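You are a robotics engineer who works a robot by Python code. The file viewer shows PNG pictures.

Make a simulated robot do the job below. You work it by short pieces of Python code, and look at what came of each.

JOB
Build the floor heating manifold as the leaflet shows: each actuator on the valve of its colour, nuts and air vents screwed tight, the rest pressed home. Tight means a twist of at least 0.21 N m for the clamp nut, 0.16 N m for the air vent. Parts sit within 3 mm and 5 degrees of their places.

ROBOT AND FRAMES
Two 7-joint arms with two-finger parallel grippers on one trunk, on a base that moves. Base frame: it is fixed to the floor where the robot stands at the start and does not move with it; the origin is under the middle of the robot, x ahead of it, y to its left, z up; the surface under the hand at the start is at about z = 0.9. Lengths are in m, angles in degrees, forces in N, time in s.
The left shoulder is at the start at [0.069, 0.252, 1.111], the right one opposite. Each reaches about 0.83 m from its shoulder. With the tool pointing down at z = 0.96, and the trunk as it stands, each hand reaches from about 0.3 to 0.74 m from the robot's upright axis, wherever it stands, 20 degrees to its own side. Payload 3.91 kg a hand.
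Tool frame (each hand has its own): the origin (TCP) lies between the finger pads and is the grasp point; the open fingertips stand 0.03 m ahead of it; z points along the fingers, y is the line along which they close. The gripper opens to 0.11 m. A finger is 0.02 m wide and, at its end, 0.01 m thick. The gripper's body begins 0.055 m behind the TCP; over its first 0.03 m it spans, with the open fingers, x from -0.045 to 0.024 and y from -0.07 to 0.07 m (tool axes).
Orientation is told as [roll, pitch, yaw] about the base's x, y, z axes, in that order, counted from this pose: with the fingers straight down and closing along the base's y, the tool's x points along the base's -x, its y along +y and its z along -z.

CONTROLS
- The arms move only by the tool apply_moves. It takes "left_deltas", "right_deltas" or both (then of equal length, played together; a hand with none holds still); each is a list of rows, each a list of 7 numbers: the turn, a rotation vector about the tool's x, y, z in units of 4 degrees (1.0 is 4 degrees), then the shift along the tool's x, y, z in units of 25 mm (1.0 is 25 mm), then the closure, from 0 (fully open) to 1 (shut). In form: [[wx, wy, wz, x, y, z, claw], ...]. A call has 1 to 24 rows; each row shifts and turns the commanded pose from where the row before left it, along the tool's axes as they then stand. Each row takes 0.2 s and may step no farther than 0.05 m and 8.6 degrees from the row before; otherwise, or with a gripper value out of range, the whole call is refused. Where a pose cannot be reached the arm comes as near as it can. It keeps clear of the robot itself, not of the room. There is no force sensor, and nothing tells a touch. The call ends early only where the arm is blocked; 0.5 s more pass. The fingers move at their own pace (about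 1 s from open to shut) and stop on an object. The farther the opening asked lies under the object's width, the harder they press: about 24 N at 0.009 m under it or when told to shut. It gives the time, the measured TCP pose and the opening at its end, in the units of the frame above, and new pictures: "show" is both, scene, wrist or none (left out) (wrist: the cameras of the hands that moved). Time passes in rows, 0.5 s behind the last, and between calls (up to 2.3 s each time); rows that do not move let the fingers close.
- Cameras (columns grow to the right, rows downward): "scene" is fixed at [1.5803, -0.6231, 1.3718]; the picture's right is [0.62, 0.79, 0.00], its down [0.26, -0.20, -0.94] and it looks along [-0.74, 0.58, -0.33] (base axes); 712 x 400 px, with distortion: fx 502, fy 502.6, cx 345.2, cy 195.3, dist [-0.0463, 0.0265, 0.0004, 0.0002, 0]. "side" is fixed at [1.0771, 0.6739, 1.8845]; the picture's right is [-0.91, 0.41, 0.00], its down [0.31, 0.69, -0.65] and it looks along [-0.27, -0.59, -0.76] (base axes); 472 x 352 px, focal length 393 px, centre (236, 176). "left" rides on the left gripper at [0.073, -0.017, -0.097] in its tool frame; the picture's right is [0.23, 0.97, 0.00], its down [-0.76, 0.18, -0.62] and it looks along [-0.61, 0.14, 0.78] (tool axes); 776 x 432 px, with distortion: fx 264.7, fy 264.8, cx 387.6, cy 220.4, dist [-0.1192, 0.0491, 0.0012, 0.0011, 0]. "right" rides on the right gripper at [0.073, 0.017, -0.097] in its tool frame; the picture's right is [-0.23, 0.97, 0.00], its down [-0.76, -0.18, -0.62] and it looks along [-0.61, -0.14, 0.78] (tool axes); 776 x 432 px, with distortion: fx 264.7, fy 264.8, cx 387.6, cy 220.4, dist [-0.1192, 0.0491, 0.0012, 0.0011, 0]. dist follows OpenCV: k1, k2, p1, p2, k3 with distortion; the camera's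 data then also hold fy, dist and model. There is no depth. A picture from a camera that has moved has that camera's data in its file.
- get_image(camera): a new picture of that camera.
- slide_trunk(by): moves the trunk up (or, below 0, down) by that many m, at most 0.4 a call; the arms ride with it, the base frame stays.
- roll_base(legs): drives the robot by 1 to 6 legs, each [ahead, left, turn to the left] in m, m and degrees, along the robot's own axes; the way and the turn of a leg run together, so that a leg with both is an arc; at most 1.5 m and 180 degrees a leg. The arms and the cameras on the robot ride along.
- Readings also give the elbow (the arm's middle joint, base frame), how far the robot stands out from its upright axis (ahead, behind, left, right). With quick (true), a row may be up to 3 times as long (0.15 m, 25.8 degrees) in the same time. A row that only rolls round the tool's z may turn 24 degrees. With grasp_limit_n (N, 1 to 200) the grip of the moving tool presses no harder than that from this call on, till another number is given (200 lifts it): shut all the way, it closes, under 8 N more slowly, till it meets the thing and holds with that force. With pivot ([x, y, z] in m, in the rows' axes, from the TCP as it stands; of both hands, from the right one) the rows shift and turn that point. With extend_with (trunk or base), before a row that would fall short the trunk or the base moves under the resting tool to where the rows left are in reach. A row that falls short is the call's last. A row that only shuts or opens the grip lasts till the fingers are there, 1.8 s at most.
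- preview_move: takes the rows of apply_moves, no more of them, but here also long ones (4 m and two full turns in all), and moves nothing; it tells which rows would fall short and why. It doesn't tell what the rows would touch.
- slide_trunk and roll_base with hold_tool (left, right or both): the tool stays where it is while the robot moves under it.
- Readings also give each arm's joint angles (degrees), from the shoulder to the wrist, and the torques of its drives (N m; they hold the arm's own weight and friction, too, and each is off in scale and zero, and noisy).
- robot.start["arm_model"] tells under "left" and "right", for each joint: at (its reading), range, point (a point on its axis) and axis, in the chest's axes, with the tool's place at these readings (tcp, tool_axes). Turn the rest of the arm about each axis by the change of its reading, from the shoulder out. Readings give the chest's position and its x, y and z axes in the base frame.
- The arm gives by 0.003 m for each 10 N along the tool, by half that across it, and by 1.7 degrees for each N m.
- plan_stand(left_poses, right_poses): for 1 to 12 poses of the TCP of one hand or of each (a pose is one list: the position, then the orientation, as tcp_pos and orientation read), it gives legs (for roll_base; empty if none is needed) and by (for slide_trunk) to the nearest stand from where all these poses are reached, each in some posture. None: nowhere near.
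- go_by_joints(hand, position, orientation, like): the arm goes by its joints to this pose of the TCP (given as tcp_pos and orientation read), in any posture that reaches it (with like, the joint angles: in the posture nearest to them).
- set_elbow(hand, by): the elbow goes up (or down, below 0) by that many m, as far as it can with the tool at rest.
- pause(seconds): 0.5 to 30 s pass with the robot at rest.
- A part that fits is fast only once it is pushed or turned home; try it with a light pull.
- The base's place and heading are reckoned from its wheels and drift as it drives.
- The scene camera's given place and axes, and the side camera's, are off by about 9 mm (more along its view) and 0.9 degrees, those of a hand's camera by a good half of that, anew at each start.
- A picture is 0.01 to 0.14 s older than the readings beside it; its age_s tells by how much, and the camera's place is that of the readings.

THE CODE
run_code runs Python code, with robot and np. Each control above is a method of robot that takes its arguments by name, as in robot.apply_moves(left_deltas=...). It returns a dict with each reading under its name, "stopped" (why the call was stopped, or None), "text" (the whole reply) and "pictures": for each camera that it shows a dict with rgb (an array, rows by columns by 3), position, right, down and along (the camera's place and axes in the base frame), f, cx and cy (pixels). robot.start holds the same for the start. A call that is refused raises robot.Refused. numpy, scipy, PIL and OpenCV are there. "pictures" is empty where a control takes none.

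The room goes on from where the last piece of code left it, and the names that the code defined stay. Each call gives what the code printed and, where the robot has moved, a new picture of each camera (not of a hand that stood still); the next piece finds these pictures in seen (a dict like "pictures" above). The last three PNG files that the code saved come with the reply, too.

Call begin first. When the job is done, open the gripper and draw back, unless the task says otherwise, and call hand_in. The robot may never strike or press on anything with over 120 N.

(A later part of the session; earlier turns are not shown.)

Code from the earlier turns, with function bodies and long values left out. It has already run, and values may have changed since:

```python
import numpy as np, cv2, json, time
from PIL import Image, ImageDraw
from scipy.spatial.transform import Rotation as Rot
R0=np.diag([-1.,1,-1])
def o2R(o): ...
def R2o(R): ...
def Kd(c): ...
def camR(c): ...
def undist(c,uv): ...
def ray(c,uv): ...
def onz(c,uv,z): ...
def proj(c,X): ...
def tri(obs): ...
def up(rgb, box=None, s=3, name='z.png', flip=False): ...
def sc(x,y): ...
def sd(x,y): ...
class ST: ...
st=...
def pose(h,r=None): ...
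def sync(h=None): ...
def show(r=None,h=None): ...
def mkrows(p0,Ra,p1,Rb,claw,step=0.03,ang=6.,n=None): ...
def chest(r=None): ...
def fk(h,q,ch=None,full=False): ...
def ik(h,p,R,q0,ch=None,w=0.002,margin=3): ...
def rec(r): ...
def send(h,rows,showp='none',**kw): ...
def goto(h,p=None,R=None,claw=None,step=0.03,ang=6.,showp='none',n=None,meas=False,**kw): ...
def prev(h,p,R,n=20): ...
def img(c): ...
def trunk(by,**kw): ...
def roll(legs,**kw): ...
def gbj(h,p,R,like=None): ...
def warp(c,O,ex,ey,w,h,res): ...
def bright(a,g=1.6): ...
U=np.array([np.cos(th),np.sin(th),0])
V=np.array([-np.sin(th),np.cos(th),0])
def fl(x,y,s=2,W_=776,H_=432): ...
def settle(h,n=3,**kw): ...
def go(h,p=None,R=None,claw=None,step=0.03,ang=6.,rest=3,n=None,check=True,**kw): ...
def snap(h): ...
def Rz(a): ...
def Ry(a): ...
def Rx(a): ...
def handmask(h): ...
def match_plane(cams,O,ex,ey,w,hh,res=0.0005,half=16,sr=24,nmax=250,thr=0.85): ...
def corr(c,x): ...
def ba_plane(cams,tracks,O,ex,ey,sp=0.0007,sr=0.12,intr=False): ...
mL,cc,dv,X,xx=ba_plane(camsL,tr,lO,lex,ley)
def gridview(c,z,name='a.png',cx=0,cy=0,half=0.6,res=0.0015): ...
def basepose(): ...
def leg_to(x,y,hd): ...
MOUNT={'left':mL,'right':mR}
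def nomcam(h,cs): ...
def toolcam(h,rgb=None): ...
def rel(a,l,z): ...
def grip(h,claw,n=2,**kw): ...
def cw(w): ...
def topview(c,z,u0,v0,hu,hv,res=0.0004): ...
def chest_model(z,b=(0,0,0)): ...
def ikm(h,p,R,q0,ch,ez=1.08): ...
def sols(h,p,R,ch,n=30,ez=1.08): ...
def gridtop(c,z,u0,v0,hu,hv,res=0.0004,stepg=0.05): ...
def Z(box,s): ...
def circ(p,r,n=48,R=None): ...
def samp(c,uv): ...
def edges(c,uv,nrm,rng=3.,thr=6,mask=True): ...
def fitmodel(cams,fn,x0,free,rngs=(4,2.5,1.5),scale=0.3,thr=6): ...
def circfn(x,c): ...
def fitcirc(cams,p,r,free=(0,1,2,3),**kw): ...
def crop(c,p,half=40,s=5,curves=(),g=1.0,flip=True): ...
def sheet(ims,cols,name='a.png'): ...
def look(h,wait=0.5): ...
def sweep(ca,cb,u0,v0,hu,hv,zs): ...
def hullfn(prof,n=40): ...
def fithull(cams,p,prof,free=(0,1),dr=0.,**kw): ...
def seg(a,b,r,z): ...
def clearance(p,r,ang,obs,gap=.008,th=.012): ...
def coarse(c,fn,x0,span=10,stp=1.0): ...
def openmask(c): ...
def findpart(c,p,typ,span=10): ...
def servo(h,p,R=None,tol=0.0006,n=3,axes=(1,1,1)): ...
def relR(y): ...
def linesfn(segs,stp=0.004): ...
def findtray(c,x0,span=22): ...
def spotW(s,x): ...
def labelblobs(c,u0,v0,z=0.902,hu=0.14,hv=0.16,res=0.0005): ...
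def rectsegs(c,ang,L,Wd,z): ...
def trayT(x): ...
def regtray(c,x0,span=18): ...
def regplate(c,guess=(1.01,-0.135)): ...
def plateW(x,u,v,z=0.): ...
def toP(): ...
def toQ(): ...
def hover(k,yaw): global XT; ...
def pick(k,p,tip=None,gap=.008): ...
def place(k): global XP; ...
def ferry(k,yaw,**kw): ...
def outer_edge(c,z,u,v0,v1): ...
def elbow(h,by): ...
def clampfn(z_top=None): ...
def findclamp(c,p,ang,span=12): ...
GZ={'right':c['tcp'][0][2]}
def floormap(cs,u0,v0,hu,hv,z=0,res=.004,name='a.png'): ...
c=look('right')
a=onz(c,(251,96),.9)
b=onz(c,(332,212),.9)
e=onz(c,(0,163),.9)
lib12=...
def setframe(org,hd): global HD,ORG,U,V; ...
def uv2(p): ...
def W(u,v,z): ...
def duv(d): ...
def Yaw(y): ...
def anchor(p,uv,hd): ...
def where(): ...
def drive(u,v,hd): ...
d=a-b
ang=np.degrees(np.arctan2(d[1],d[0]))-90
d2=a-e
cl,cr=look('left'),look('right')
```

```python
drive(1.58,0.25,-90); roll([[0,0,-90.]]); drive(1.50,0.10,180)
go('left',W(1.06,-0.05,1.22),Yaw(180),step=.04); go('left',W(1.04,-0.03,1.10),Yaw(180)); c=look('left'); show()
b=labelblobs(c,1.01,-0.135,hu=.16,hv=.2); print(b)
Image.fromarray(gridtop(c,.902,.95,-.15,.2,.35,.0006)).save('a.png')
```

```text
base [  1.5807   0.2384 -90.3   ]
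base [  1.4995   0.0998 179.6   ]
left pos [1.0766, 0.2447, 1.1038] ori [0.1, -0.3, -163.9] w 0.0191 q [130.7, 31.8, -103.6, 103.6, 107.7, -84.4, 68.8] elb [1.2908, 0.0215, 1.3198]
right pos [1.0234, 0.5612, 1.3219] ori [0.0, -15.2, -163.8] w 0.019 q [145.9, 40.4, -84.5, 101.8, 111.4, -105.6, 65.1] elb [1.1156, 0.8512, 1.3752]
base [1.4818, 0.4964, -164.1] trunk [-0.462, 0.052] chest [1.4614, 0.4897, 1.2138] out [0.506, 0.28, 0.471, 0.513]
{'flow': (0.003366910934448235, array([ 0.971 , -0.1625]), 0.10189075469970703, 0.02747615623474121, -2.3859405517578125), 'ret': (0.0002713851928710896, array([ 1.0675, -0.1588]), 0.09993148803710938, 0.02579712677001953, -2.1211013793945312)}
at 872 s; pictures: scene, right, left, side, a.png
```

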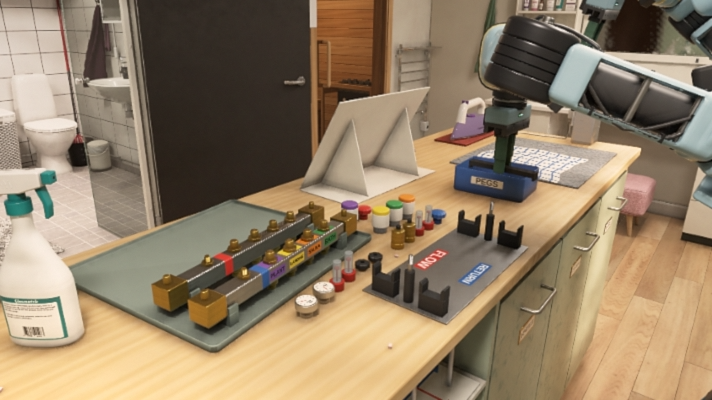

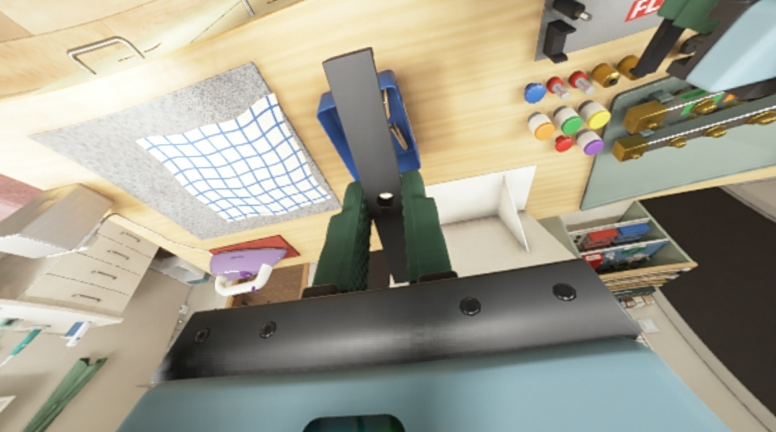

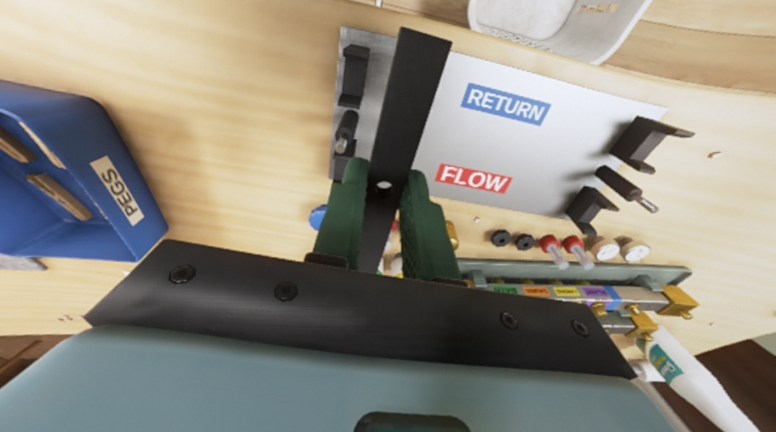

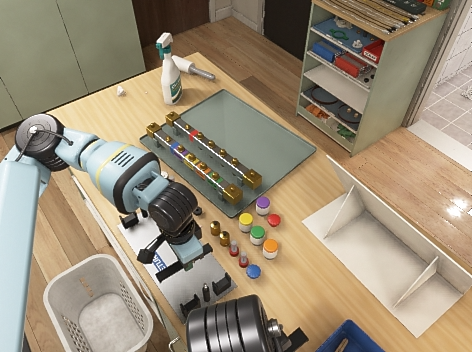

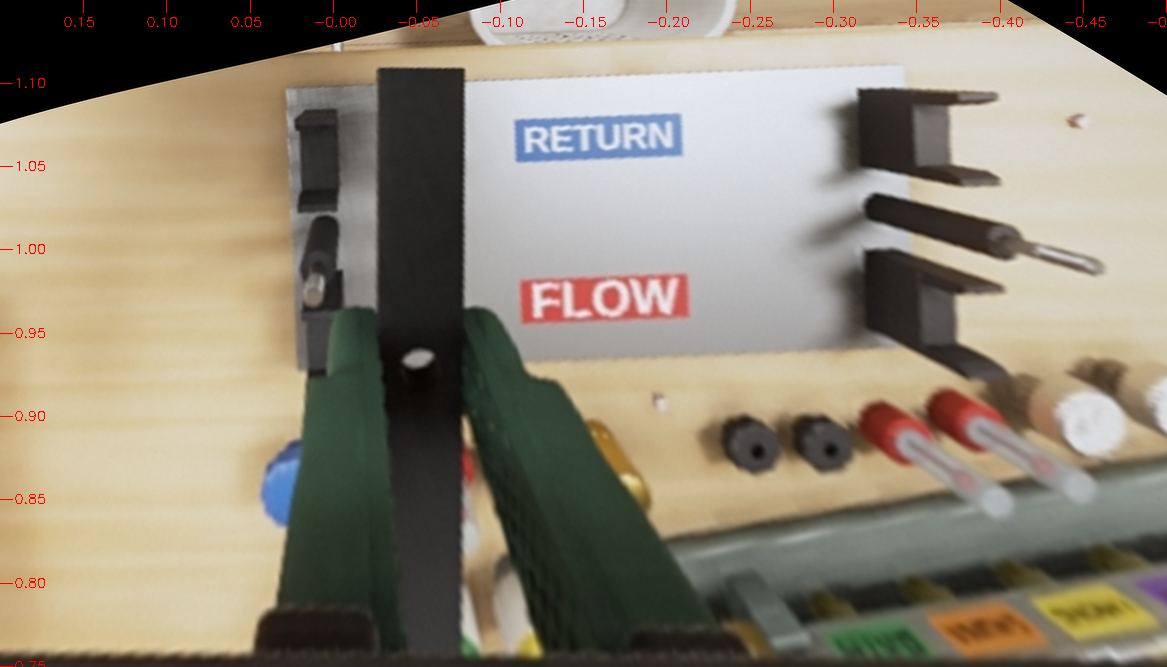

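```python
def anchorplate(x):
    anchor(W(x[0],x[1],0),(1.010,-0.135),HD+x[2]); print('re-anchored',np.round([(x[0]-1.01)*1000,(x[1]+.135)*1000,x[2]],2),'base',where())
anchorplate(regplate(c))
go('left',W(1.04,-0.05,1.15),Yaw(180))
drive(1.46,0.05,180)
go('left',W(1.04,-0.03,1.10),Yaw(180)); c=look('left'); anchorplate(regplate(c))
def setdown(h,p,yaw,z,openw):
    go(h,[p[0],p[1],1.08],Yaw(yaw),rest=0,step=.04); go(h,[p[0],p[1],z+.012],step=.02,rest=1); c=look(h)
    go(h,st.cmd[h][0]+[0,0,z-.0015-c['tcp'][0][2]],step=.005,check=False,rest=2); c=look(h); print(h,'z',c['tcp'][0][2]-z,st.r[h+'_joint angles'])
    grip(h,cw(openw)); go(h,st.cmd[h][0]+[0,0,.04],step=.012,rest=0,check=False); go(h,st.cmd[h][0]+[0,0,.08])
setdown('left',W(1.00,-0.475,0),180,GZ['left']-.003,.04)
go('left',W(1.04,-0.25,1.12),Yaw(180))
go('right',W(1.0,0.16,1.2),Yaw(180),step=.04)
setdown('right',W(1.00,0.14,0),180,GZ['right']-.003,.04)
go('right',W(1.05,0.22,1.2),Yaw(180)); show()
```

```text
re-anchored [  9.24 -25.66   2.22] base [  1.5002   0.1068 177.3766]
base [  1.4596   0.0488 179.9766]
re-anchored [ 0.63 -0.25  0.  ] base [  1.459    0.0492 179.9766]
left z -0.0009302504406554224 [119.6, 73.0, -118.1, 87.6, 94.2, -72.3, 13.1]
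right z -0.001317551851873655 [109.6, 25.5, -105.6, 100.4, 88.3, -74.9, 74.9]
left pos [1.1611, 0.017, 1.1194] ori [-0.1, 0.0, -161.6] w 0.0402 q [135.9, 60.3, -106.3, 115.6, 105.8, -91.4, 53.5] elb [1.4287, -0.1365, 1.2901]
right pos [1.0206, 0.4611, 1.1999] ori [0.2, 0.1, -161.4] w 0.0403 q [133.0, 40.5, -89.0, 109.4, 114.1, -99.6, 71.1] elb [1.047, 0.7588, 1.3261]
base [1.4617, 0.4285, -161.5] trunk [-0.462, 0.052] chest [1.4434, 0.4232, 1.2165] out [0.468, 0.28, 0.599, 0.508]
at 903 s; pictures: scene, right, left, side
```

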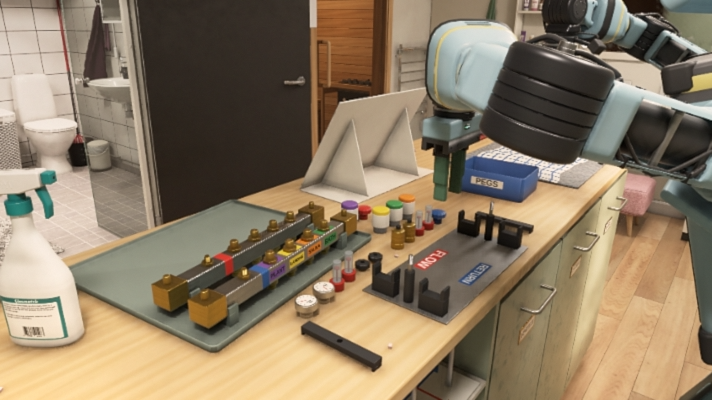

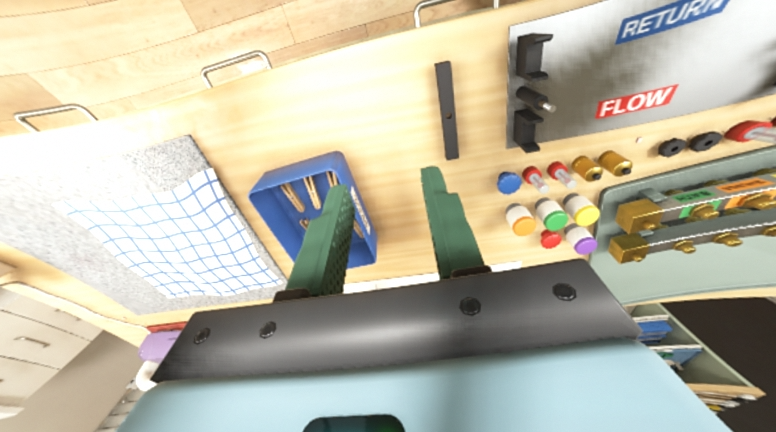

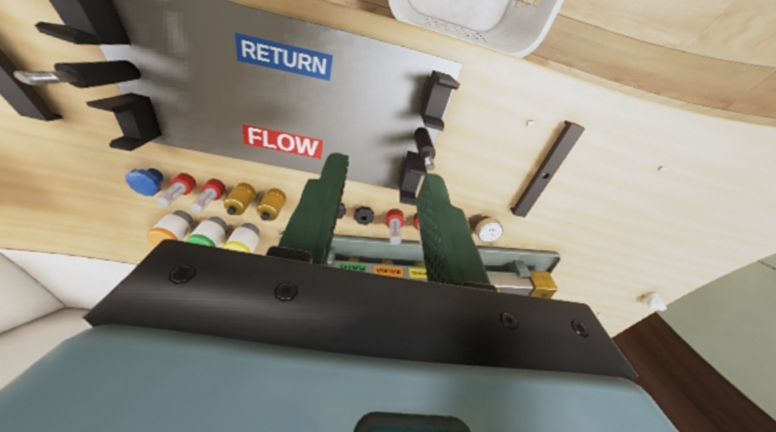

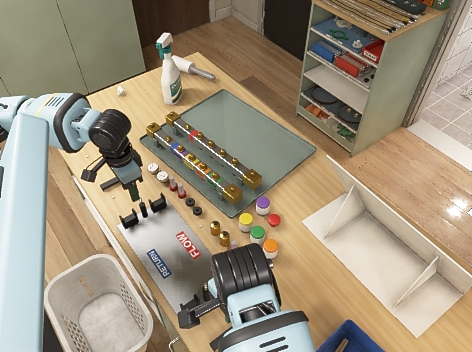

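```python
h='left'; grip(h,0.); pv=[]
def RY(yaw,pitch=0,roll=0): return Rz(HD+yaw)@Ry(pitch)@Rx(roll)@R0
lst=[(1.0,-.135,1.06,180,0,0),(1.01,-.22,1.06,270,0,0),(1.01,-.28,1.055,270,0,0),(1.0,-.135,1.07,270,0,0),(1.01,-.02,1.07,270,0,0),(1.0,-.135,1.04,225,0,0),(1.0,-.135,1.04,135,0,0),(1.01,-.14,1.07,90,0,0),(1.01,-.05,1.06,90,0,0),(1.01,0.02,1.055,90,0,0),(1.01,-.25,1.07,90,0,0),(1.0,-.135,1.05,40,0,0),(1.0,-.135,1.05,0,0,0),(1.0,-.135,1.06,90,0,0),(1.01,-.10,1.05,90,-25,0),(1.01,-.135,1.04,180,-25,0),(.98,-.135,1.04,180,20,0),(1.0,-.135,1.04,180,0,25),(1.0,-.135,1.04,180,0,-25),(1.01,-.17,1.05,260,-25,0)]
for u,v,z,yw,pi,ro in lst:
    try: go(h,W(u,v,z),RY(yw,pi,ro),ang=8)
    except RuntimeError as e: print('skip',u,v,yw,pi,ro,str(e)[:110]); continue
    pv.append(look(h))
go(h,W(1.01,-.135,1.10),Yaw(180))
print([c['q'][6] for c in pv])
sheet([cv2.resize(c['rgb'][:290,100:680],(348,174)) for c in pv],4)
```

```text
[64.7, 144.2, 135.4, 153.0, 163.8, 109.6, 20.4, -24.4, -15.3, -11.6, -38.8, -74.2, -114.2, -24.4, -30.5, 84.1, 53.0, 72.9, 53.1, 153.9]
at 960 s; pictures: scene, left, side, a.png
```

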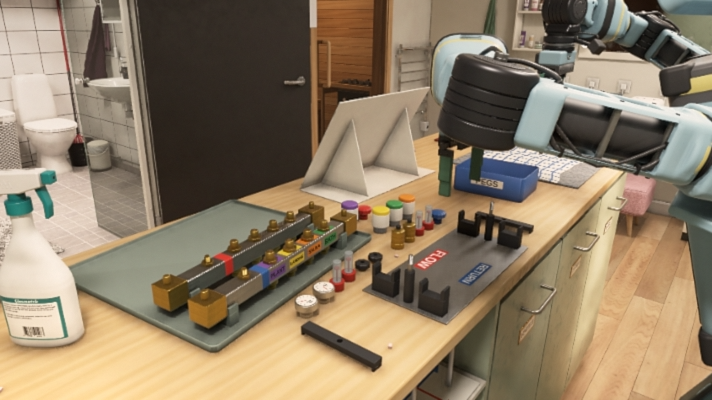

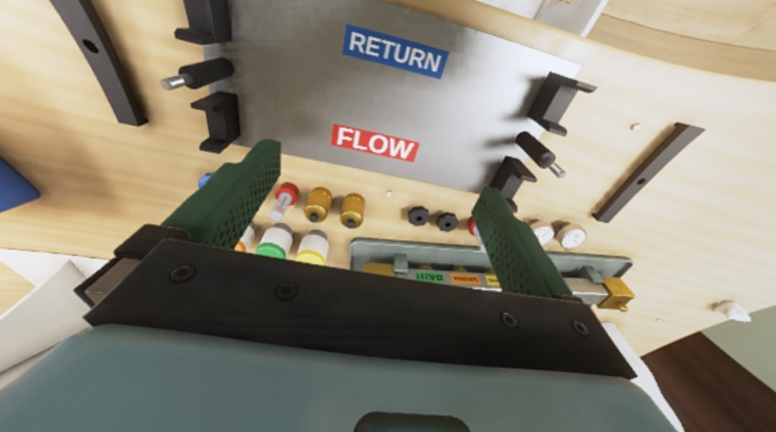

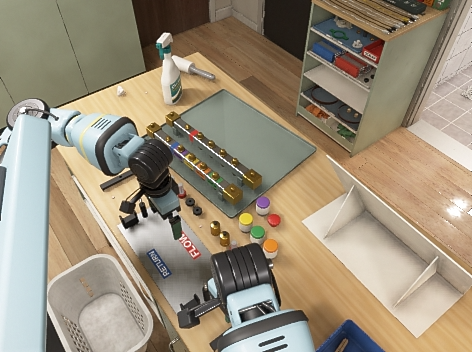

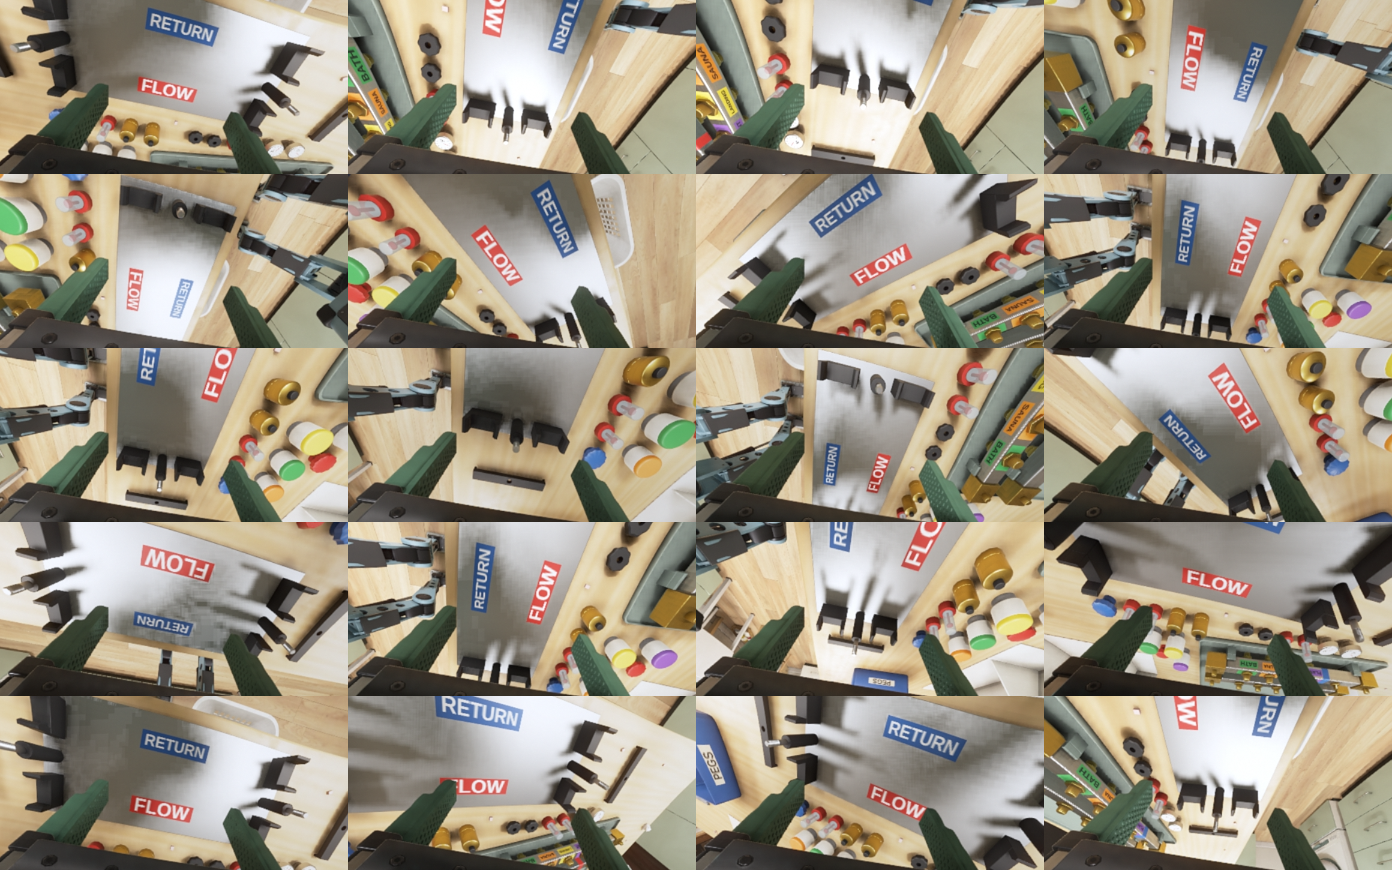

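```python
def satcam(c):
    d=dict(c); a=c['rgb'].astype(int); s=np.clip((a.max(2)-a.min(2))*1.5,0,255).astype(np.uint8); d['rgb']=np.dstack([s]*3); d.pop('_f',None); return d
pvs=[satcam(c) for c in pv]; O=W(1.095,-.06,.902)
tr=match_plane(pvs,O,-V,-U,.15,.17,res=.0004,half=16,sr=12,thr=.85); print(len(tr))
use=[j for j in range(len(pv)) if sum(j in t[0] for t in tr)>=8]
tr2=[({use.index(j):v for j,v in t[0].items() if j in use},t[1]) for t in tr]
m2,cc2,dv2,X2,xx=ba_plane([pvs[j] for j in use],tr2,O,-V,-U,sp=.00045,sr=.05); print(use); print(dv2.std(0)); print(X2[:,2].min(),X2[:,2].max(),X2[:,2].mean())
```

```text
81
it 17 obs [80, 35, 81, 80, 78, 77, 81, 34, 80, 81, 79, 80, 27, 42, 81, 51, 70, 27] med px 0.10646305873651649 mount [-0.6176 -0.7975 -0.5499 -1.3488  2.2332 -0.5235] +- [0.3838 0.4537 0.4941 0.7019 0.897  0.9729] plane [-1.0926  0.1277  0.0021] intr [0. 0. 0.]
[0, 1, 3, 4, 5, 6, 7, 8, 10, 11, 12, 13, 14, 15, 16, 17, 18, 19]
[0.3332 0.3382 0.2231 0.1814 0.1952 0.1653]
0.9031894551650125 0.903317202388453 0.9032544314550359
at 960 s; pictures: none, as the robot has not moved
```

```python
def compose(a,b):
    Ra=Rot.from_rotvec(a[3:]); return np.r_[a[:3]+Ra.apply(b[:3]),(Ra*Rot.from_rotvec(b[3:])).as_rotvec()]
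MOUNT['left']=compose(mL,m2)
pw=[]
for j,c in enumerate(pv):
    d=dict(cc2[use.index(j)]) if j in use else corr(c,m2); d['rgb']=c['rgb']; d.pop('_f',None); pw.append(d)
print(labelblobs(pw[0],1.01,-.135,z=.9033),labelblobs(pw[7],1.01,-.135,z=.9033))
def zoom(c,p,hx,hy,s,name,g=1.8):
    u=np.round(proj(c,p)).astype(int); box=(int(u[0]-hx),int(u[1]-hy),int(u[0]+hx),int(u[1]+hy)); 
    a=(255*(c['rgb']/255.)**(1/g)).astype(np.uint8); im=up(a,box,s,name); return Z(box,s),np.array(im)
z9,i9=zoom(pw[9],W(1.01,.03,.95),110,50,7,None); z8,i8=zoom(pw[8],W(1.01,.03,.95),110,50,7,None); sheet([i9,i8],1,'a.png')
z4,i4=zoom(pw[4],W(1.01,.03,.95),110,50,7,None); z18,i18=zoom(pw[0],W(1.01,.03,.95),70,100,6,'c.png'); sheet([i4],1,'b.png')
```

```text
{'flow': (0.0029999809265136707, array([ 0.9628, -0.1343]), 0.10149998474121094, 0.027499996185302734, 0.0), 'ret': (0.037500000000000006, array([ 1.058 , -0.1508]), 0.0665, 0.022, 0.0)} {'flow': (0.003500000000000003, array([ 0.9627, -0.134 ]), 0.10200000000000001, 0.0275, 0.0), 'ret': (0.061960227966308595, array([ 1.059, -0.163]), 0.04405956268310547, 0.019980209350585938, 6.418786525726318)}
at 960 s; pictures: a.png, c.png, b.png
```

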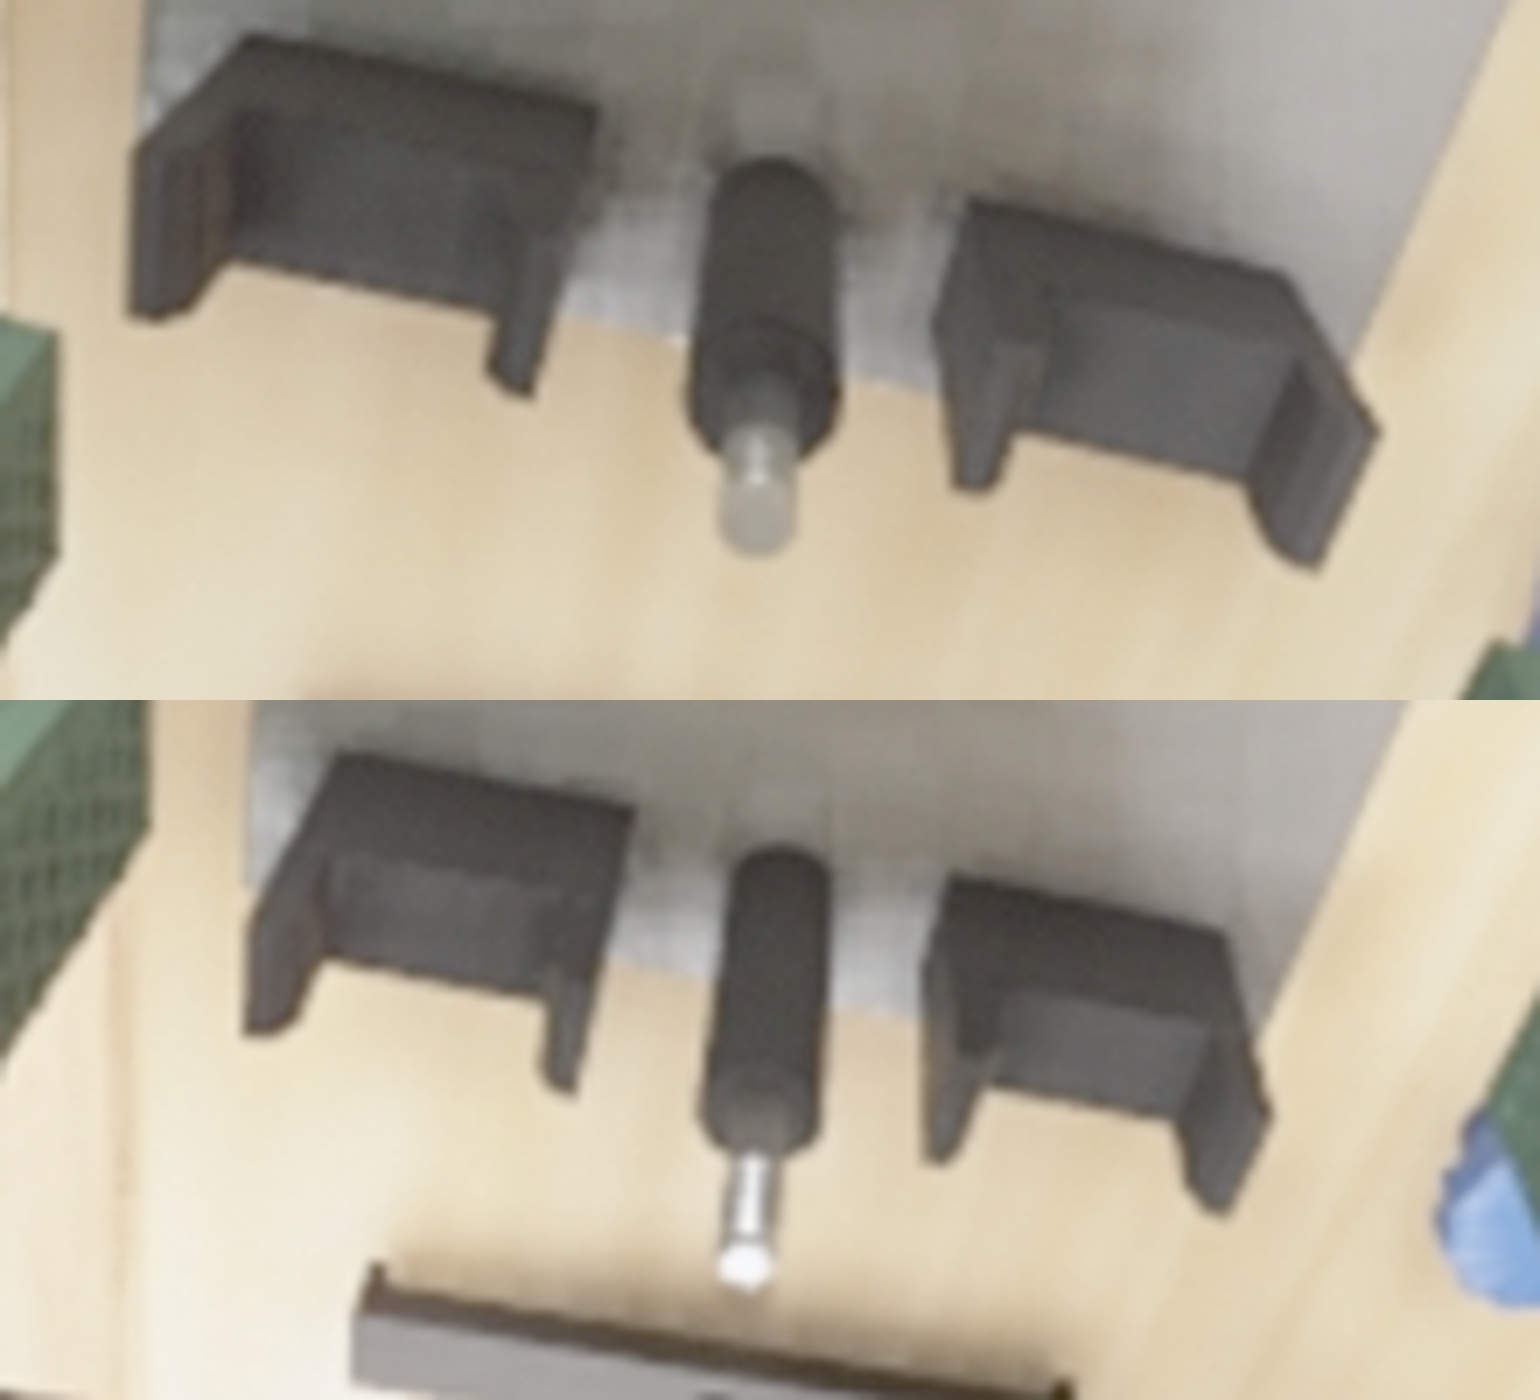

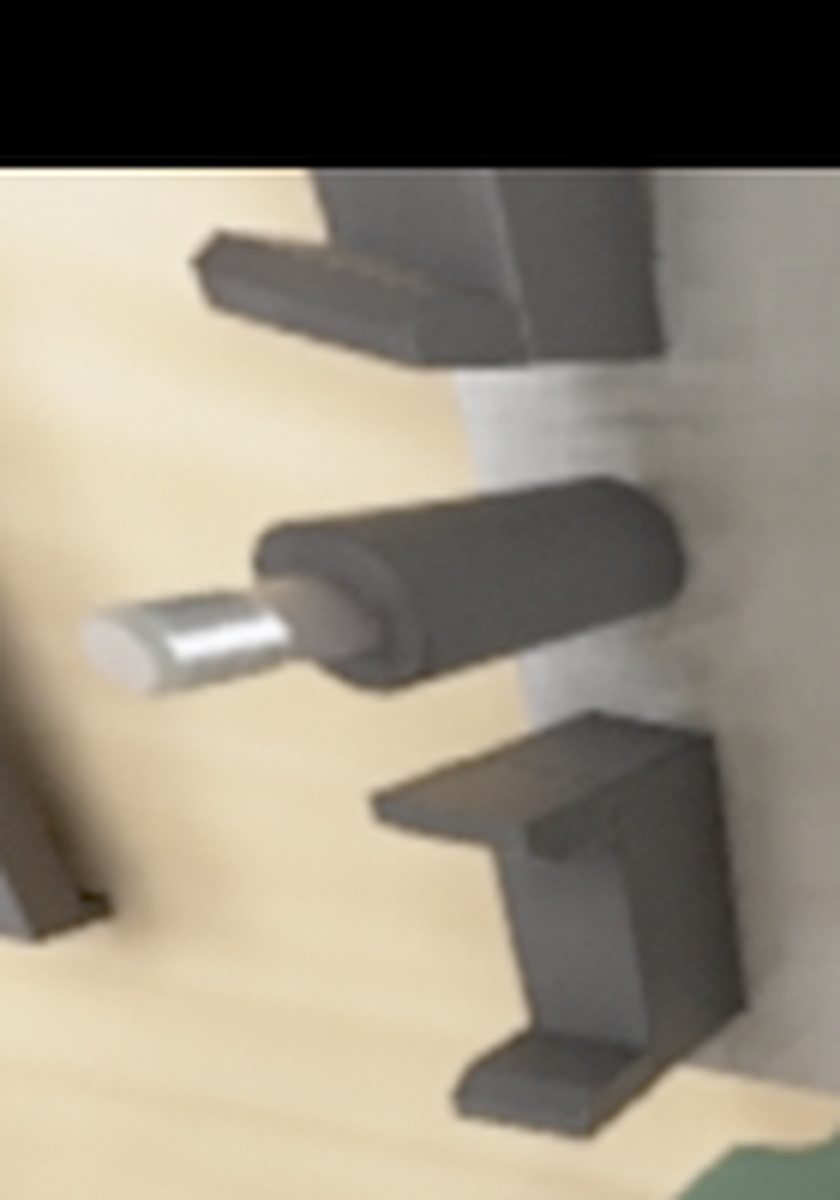

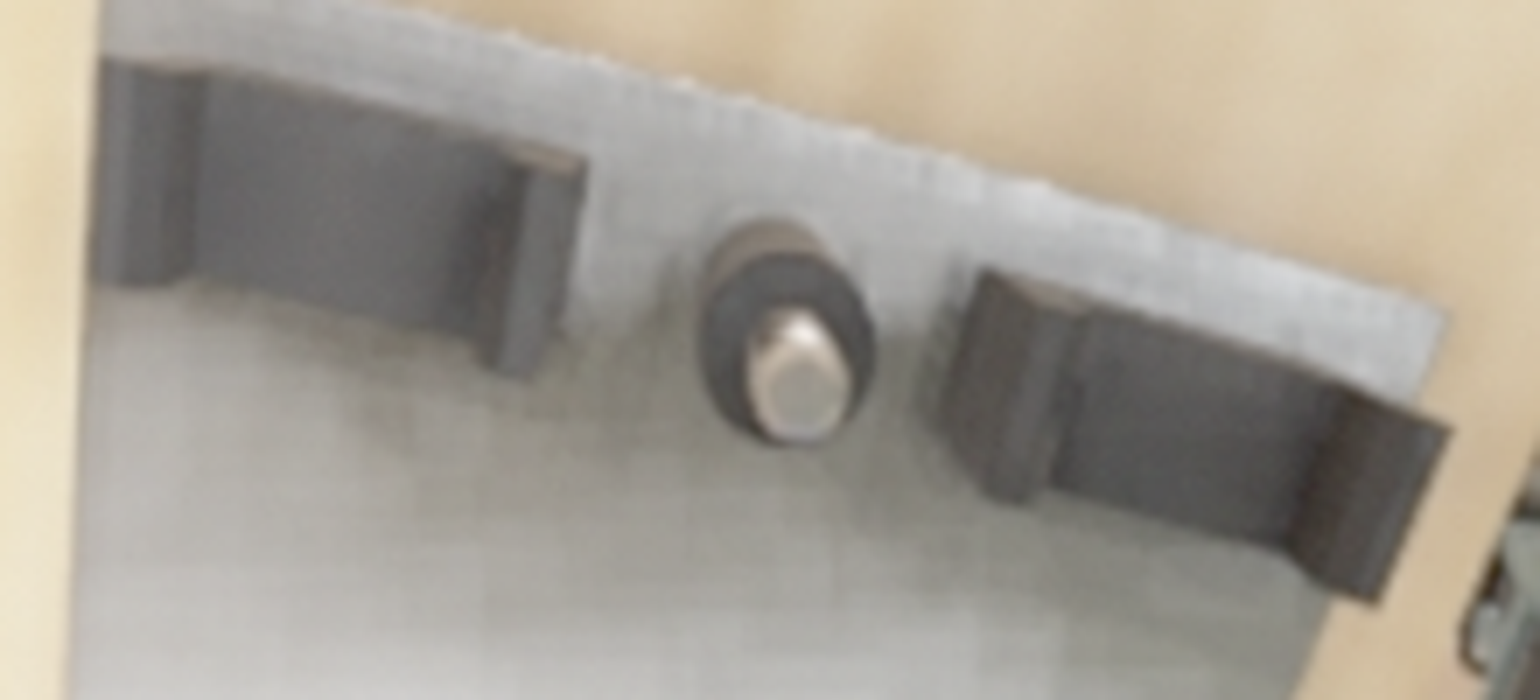

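```python
def T3(nm,*o):
    X,e=tri(o); print(nm,np.round((uv2(X)-[1.01,-.135])*1000,1),round(X[2]*1000,1),np.round(np.abs(e).max(),1)); return X
c9,c8,c0,c4=pw[9],pw[8],pw[0],pw[4]
T3('stud top',(c9,z9(757,518)),(c8,z8(746,565)),(c0,z18(118,648)),(c4,z4(803,390)))
T3('post top',(c9,z9(765,392)),(c0,z18(342,605)),(c4,z4(788,345)))
T3('wall top -v',(c9,z9(1381,432)),(c0,z18(590,1137)),(c8,z8(1272,412)))
T3('wall top +v',(c9,z9(1318,572)),(c0,z18(457,1115)),(c8,z8(1225,517)))
T3('base in',(c9,z9(972,200)),(c0,z18(712,737)),(c8,z8(950,175)))
T3('base out',(c9,z9(1285,273)),(c0,z18(747,1008)),(c8,z8(1225,235)))
T3('floor out',(c9,z9(1247,485)),(c0,z18(535,1030)),(c8,z8(1175,418)))
T3('floor out-v',(c0,z18(645,1043)),(c8,z8(1208,322)))
T3('ret wall',(c9,z9(128,318)),(c8,z8(245,332)),(c4,z4(1449,430)))
T3('ret base',(c9,z9(248,35)),(c8,z8(338,52)));T3('ret base in',(c9,z9(600,106)),(c8,z8(636,105)),(c0,z18(665,355)))
ims=[]
for v,cs in ((.03,[pw[i] for i in (0,4,7,8,9,12,13,14,15,16)]),(-.30,[pw[i] for i in (0,1,2,3,6,10,12,15,16,17,19)])):
    p,dr,q,cv=fithull(cs,W(1.01,v,.963),[(0,8),(-59.5,8)],free=(0,1,2,3)); print('post',np.round((uv2(p)-[1.01,-.135])*1000,2),p[2],dr,q)
    p2,dr,q,cv2_=fithull(cs,p+[0,0,.024],[(0,3),(-1,4),(-18,4)],free=(0,1,2,3)); print('stud',np.round((uv2(p2)-[1.01,-.135])*1000,2),p2[2],dr,q)
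    ims+=[crop(cs[i],p,45,4,[cv[i],cv2_[i]]) for i in (0,2,3)]
sheet(ims,3)
```

```text
stud top [  1.1 166.5] 990.4 2.3
post top [  0.9 166.7] 959.2 1.5
wall top -v [-69.9 155.8] 953.1 0.5
wall top +v [-69.2 174. ] 955.2 0.4
base in [-24.  155.8] 905.6 0.3
base out [-68.4 154.5] 907.4 0.8
floor out [-64.4 174. ] 933.9 0.4
floor out-v [-63.  156.2] 933.8 0.7
ret wall [ 72.6 176.2] 951.9 0.4
ret base [ 71.3 155.1] 908.0 0.1
ret base in [ 26.2 155.1] 905.7 0.4
post [  0.74 166.55] 0.9614404656601045 0.6758284411029667 (682, 0.3)
stud [  0.99 166.21] 0.9847489163885205 0.15534478898209925 (362, 0.48)
post [   1.68 -165.06] 0.9619603568876839 0.5838699533721109 (767, 0.28)
stud [   1.71 -165.02] 0.9844964809198762 -0.005679218309179323 (433, 0.52)
at 960 s; pictures: a.png
```

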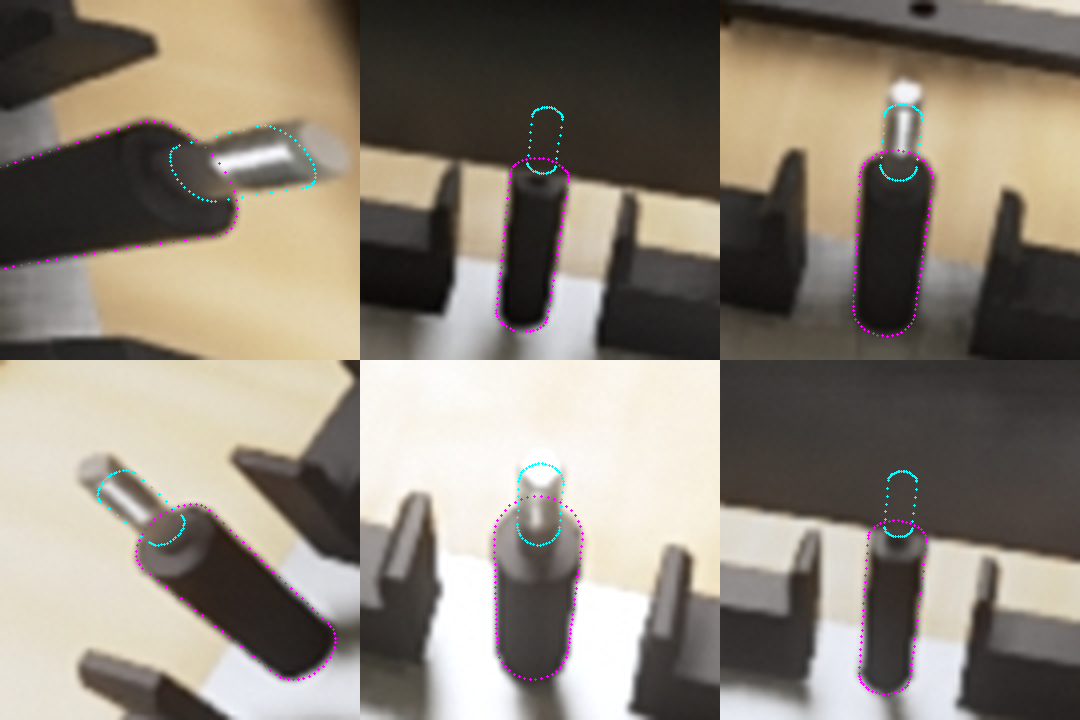

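```python
anchorplate([1.010+.0012,-.135+.00075,0.16])
go('right',rel(.40,-.22,1.30),relR(0)@Ry(-15),step=.04)
go('left',rel(.44,.30,1.14),relR(0),step=.04)
drive(1.36,0.02,166)
bv=[]
for u,v,z,yw in [(.80,-.37,1.10,186),(.79,-.25,1.07,186),(.81,-.48,1.07,186),(.79,-.40,1.06,276),(.78,-.25,1.06,276),(.80,-.47,1.06,276),(.79,-.42,1.07,96),(.77,-.22,1.06,96)]:
    try: go('left',W(u,v,z),RY(yw),ang=8)
    except RuntimeError as e: print('skip',u,v,yw,str(e)[:110]); continue
    bv.append(look('left')); print(bv[-1]['q'],np.round(uv2(st.r['left_elbow']),2),st.r['left_elbow'][2])
Image.fromarray(np.vstack([gridtop(c,.958,.75,-.37,.10,.26,.00035) for c in (bv[1],bv[2])])).save('a.png')
sheet([cv2.resize(c['rgb'][:290,100:680],(464,232)) for c in bv],3,'b.png')
```

```text
re-anchored [1.2  0.75 0.16] base [  1.4583   0.0472 179.8166]
STOPPED: stopped in leg 2: the robot was blocked; the commanded pose is now the measured one
base [   1.3605    0.0202 -179.2834]
[120.7, 48.9, -95.8, 73.3, 96.7, -95.6, 29.5] [ 1.09 -0.47] 1.2557
[116.1, 37.9, -94.7, 76.4, 96.1, -91.8, 43.5] [ 1.05 -0.41] 1.2487
[117.3, 55.6, -95.5, 64.1, 93.7, -93.9, 13.6] [ 1.12 -0.49] 1.2386
[117.5, 48.9, -98.5, 68.0, 96.1, -91.1, 114.1] [ 1.09 -0.46] 1.2425
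[118.1, 36.5, -98.8, 73.9, 98.3, -89.4, 132.1] [ 1.05 -0.41] 1.2494
[118.4, 53.3, -99.5, 62.3, 95.8, -91.5, 103.8] [ 1.11 -0.48] 1.2421
[114.9, 50.0, -93.0, 65.6, 93.2, -94.2, -69.1] [ 1.09 -0.47] 1.2347
[114.6, 31.7, -93.4, 70.4, 95.2, -91.8, -46.1] [ 1.03 -0.38] 1.2402
at 997 s; pictures: scene, right, left, side, a.png, b.png
```

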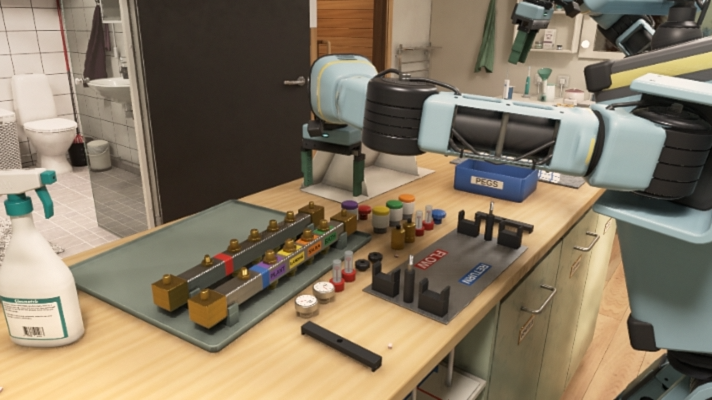

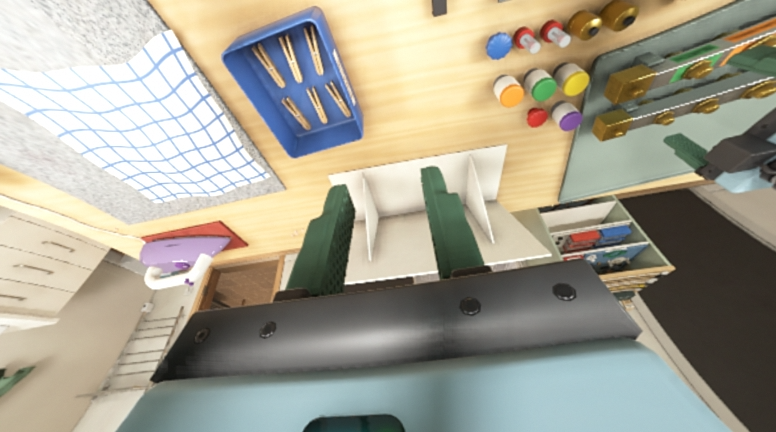

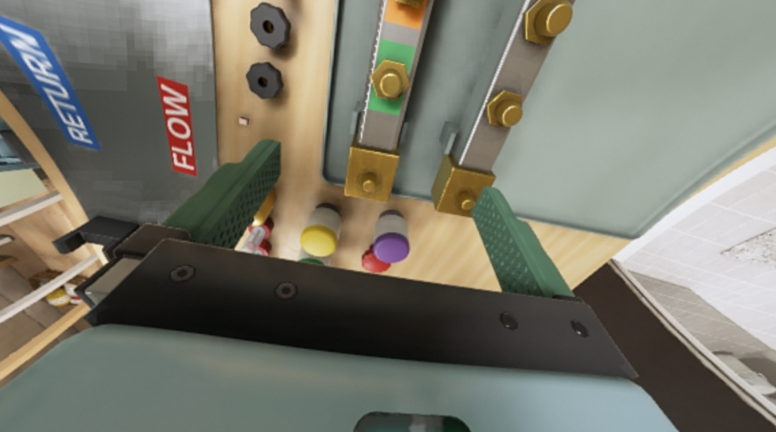

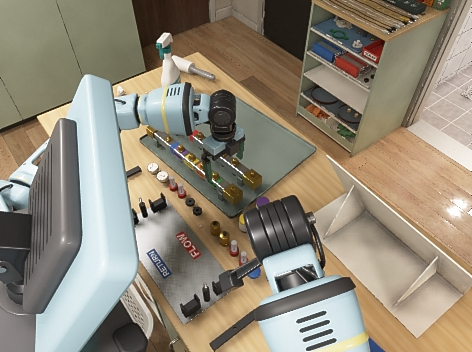

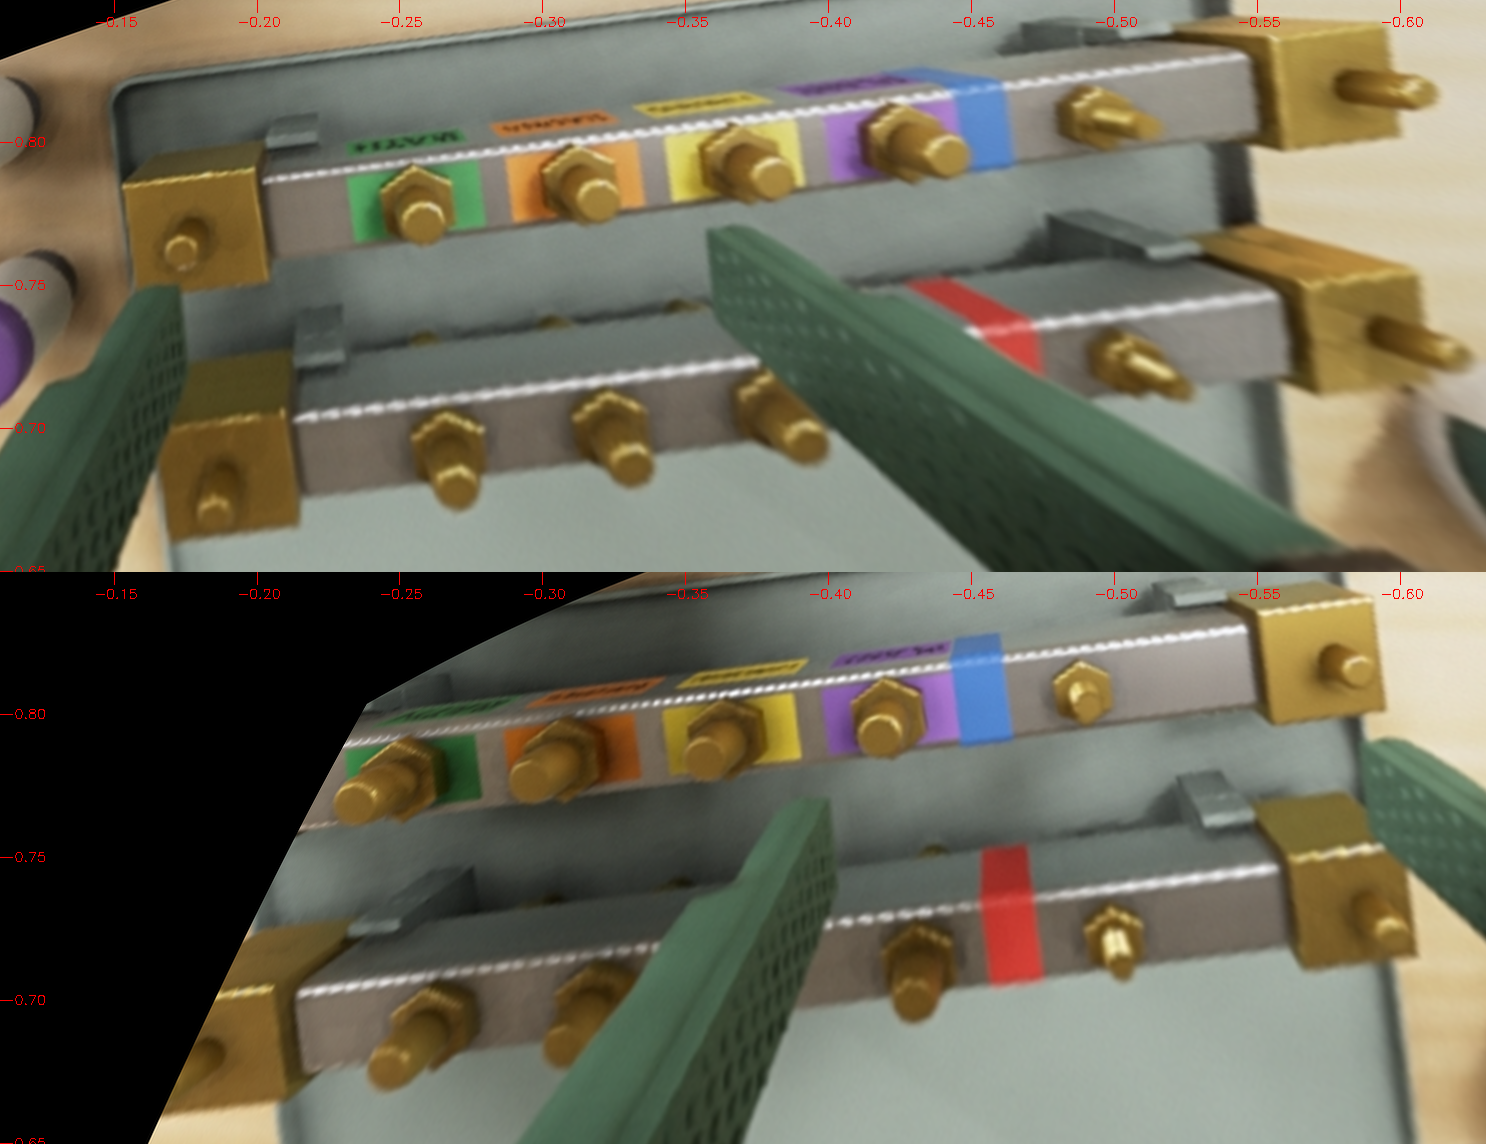

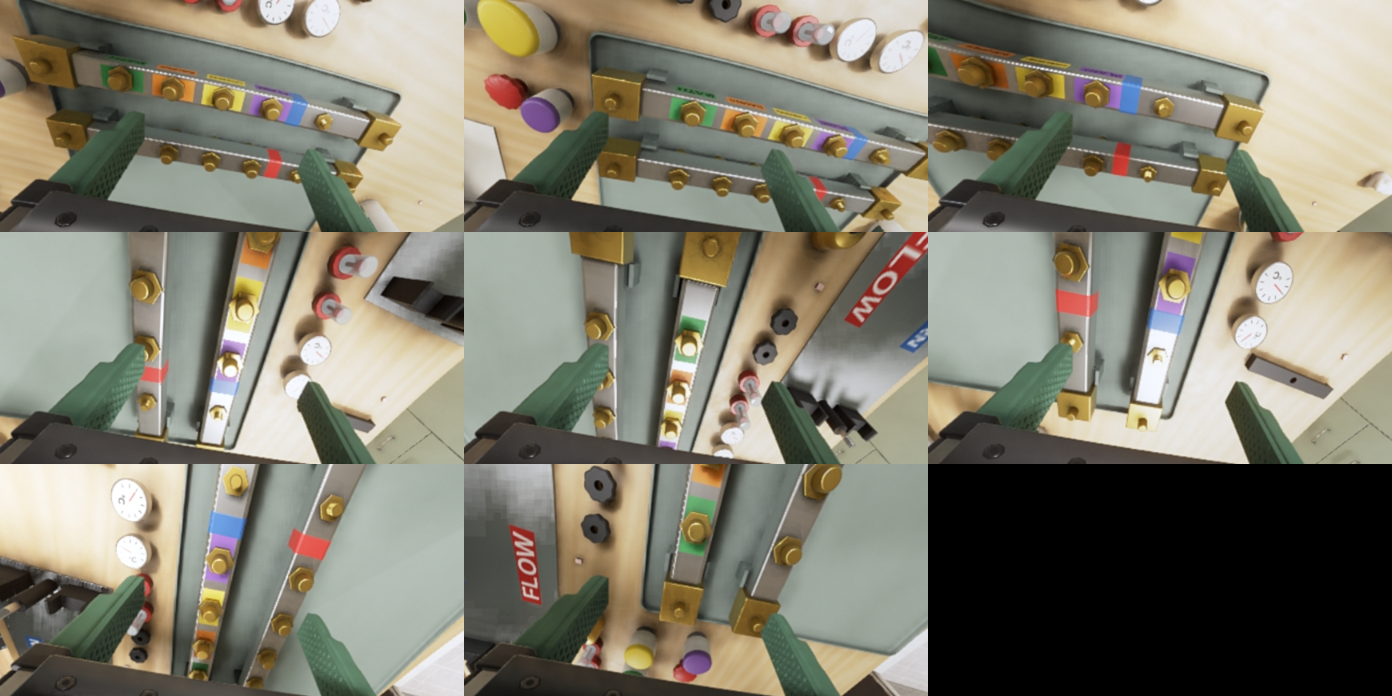

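```python
go('left',W(.85,-.35,1.12),RY(100)); go('left',W(1.08,-.52,1.12),RY(60,-10)); c=look('left'); show()
floormap([c],1.35,-0.2,0.5,0.7,z=0.25,res=.0015,name='a.png'); floormap([cl],0,0,.1,.1,name='tmp.jpg')
```

```text
left pos [1.2829, -0.229, 1.1202] ori [-0.1, -10.1, 78.9] w 0.1101 q [120.8, 99.3, -82.2, 108.5, 104.7, -112.6, -106.9] elb [1.5571, -0.1823, 1.2033]
right pos [0.9289, 0.4478, 1.2975] ori [0.1, -14.9, -161.0] w 0.0403 q [145.0, 47.3, -83.0, 110.1, 112.0, -105.7, 67.1] elb [0.9934, 0.7457, 1.353]
base [1.3776, 0.3718, -160.7] trunk [-0.464, 0.05] chest [1.3578, 0.367, 1.2121] out [0.429, 0.28, 0.652, 0.545]
at 1003 s; pictures: scene, left, side, a.png
```

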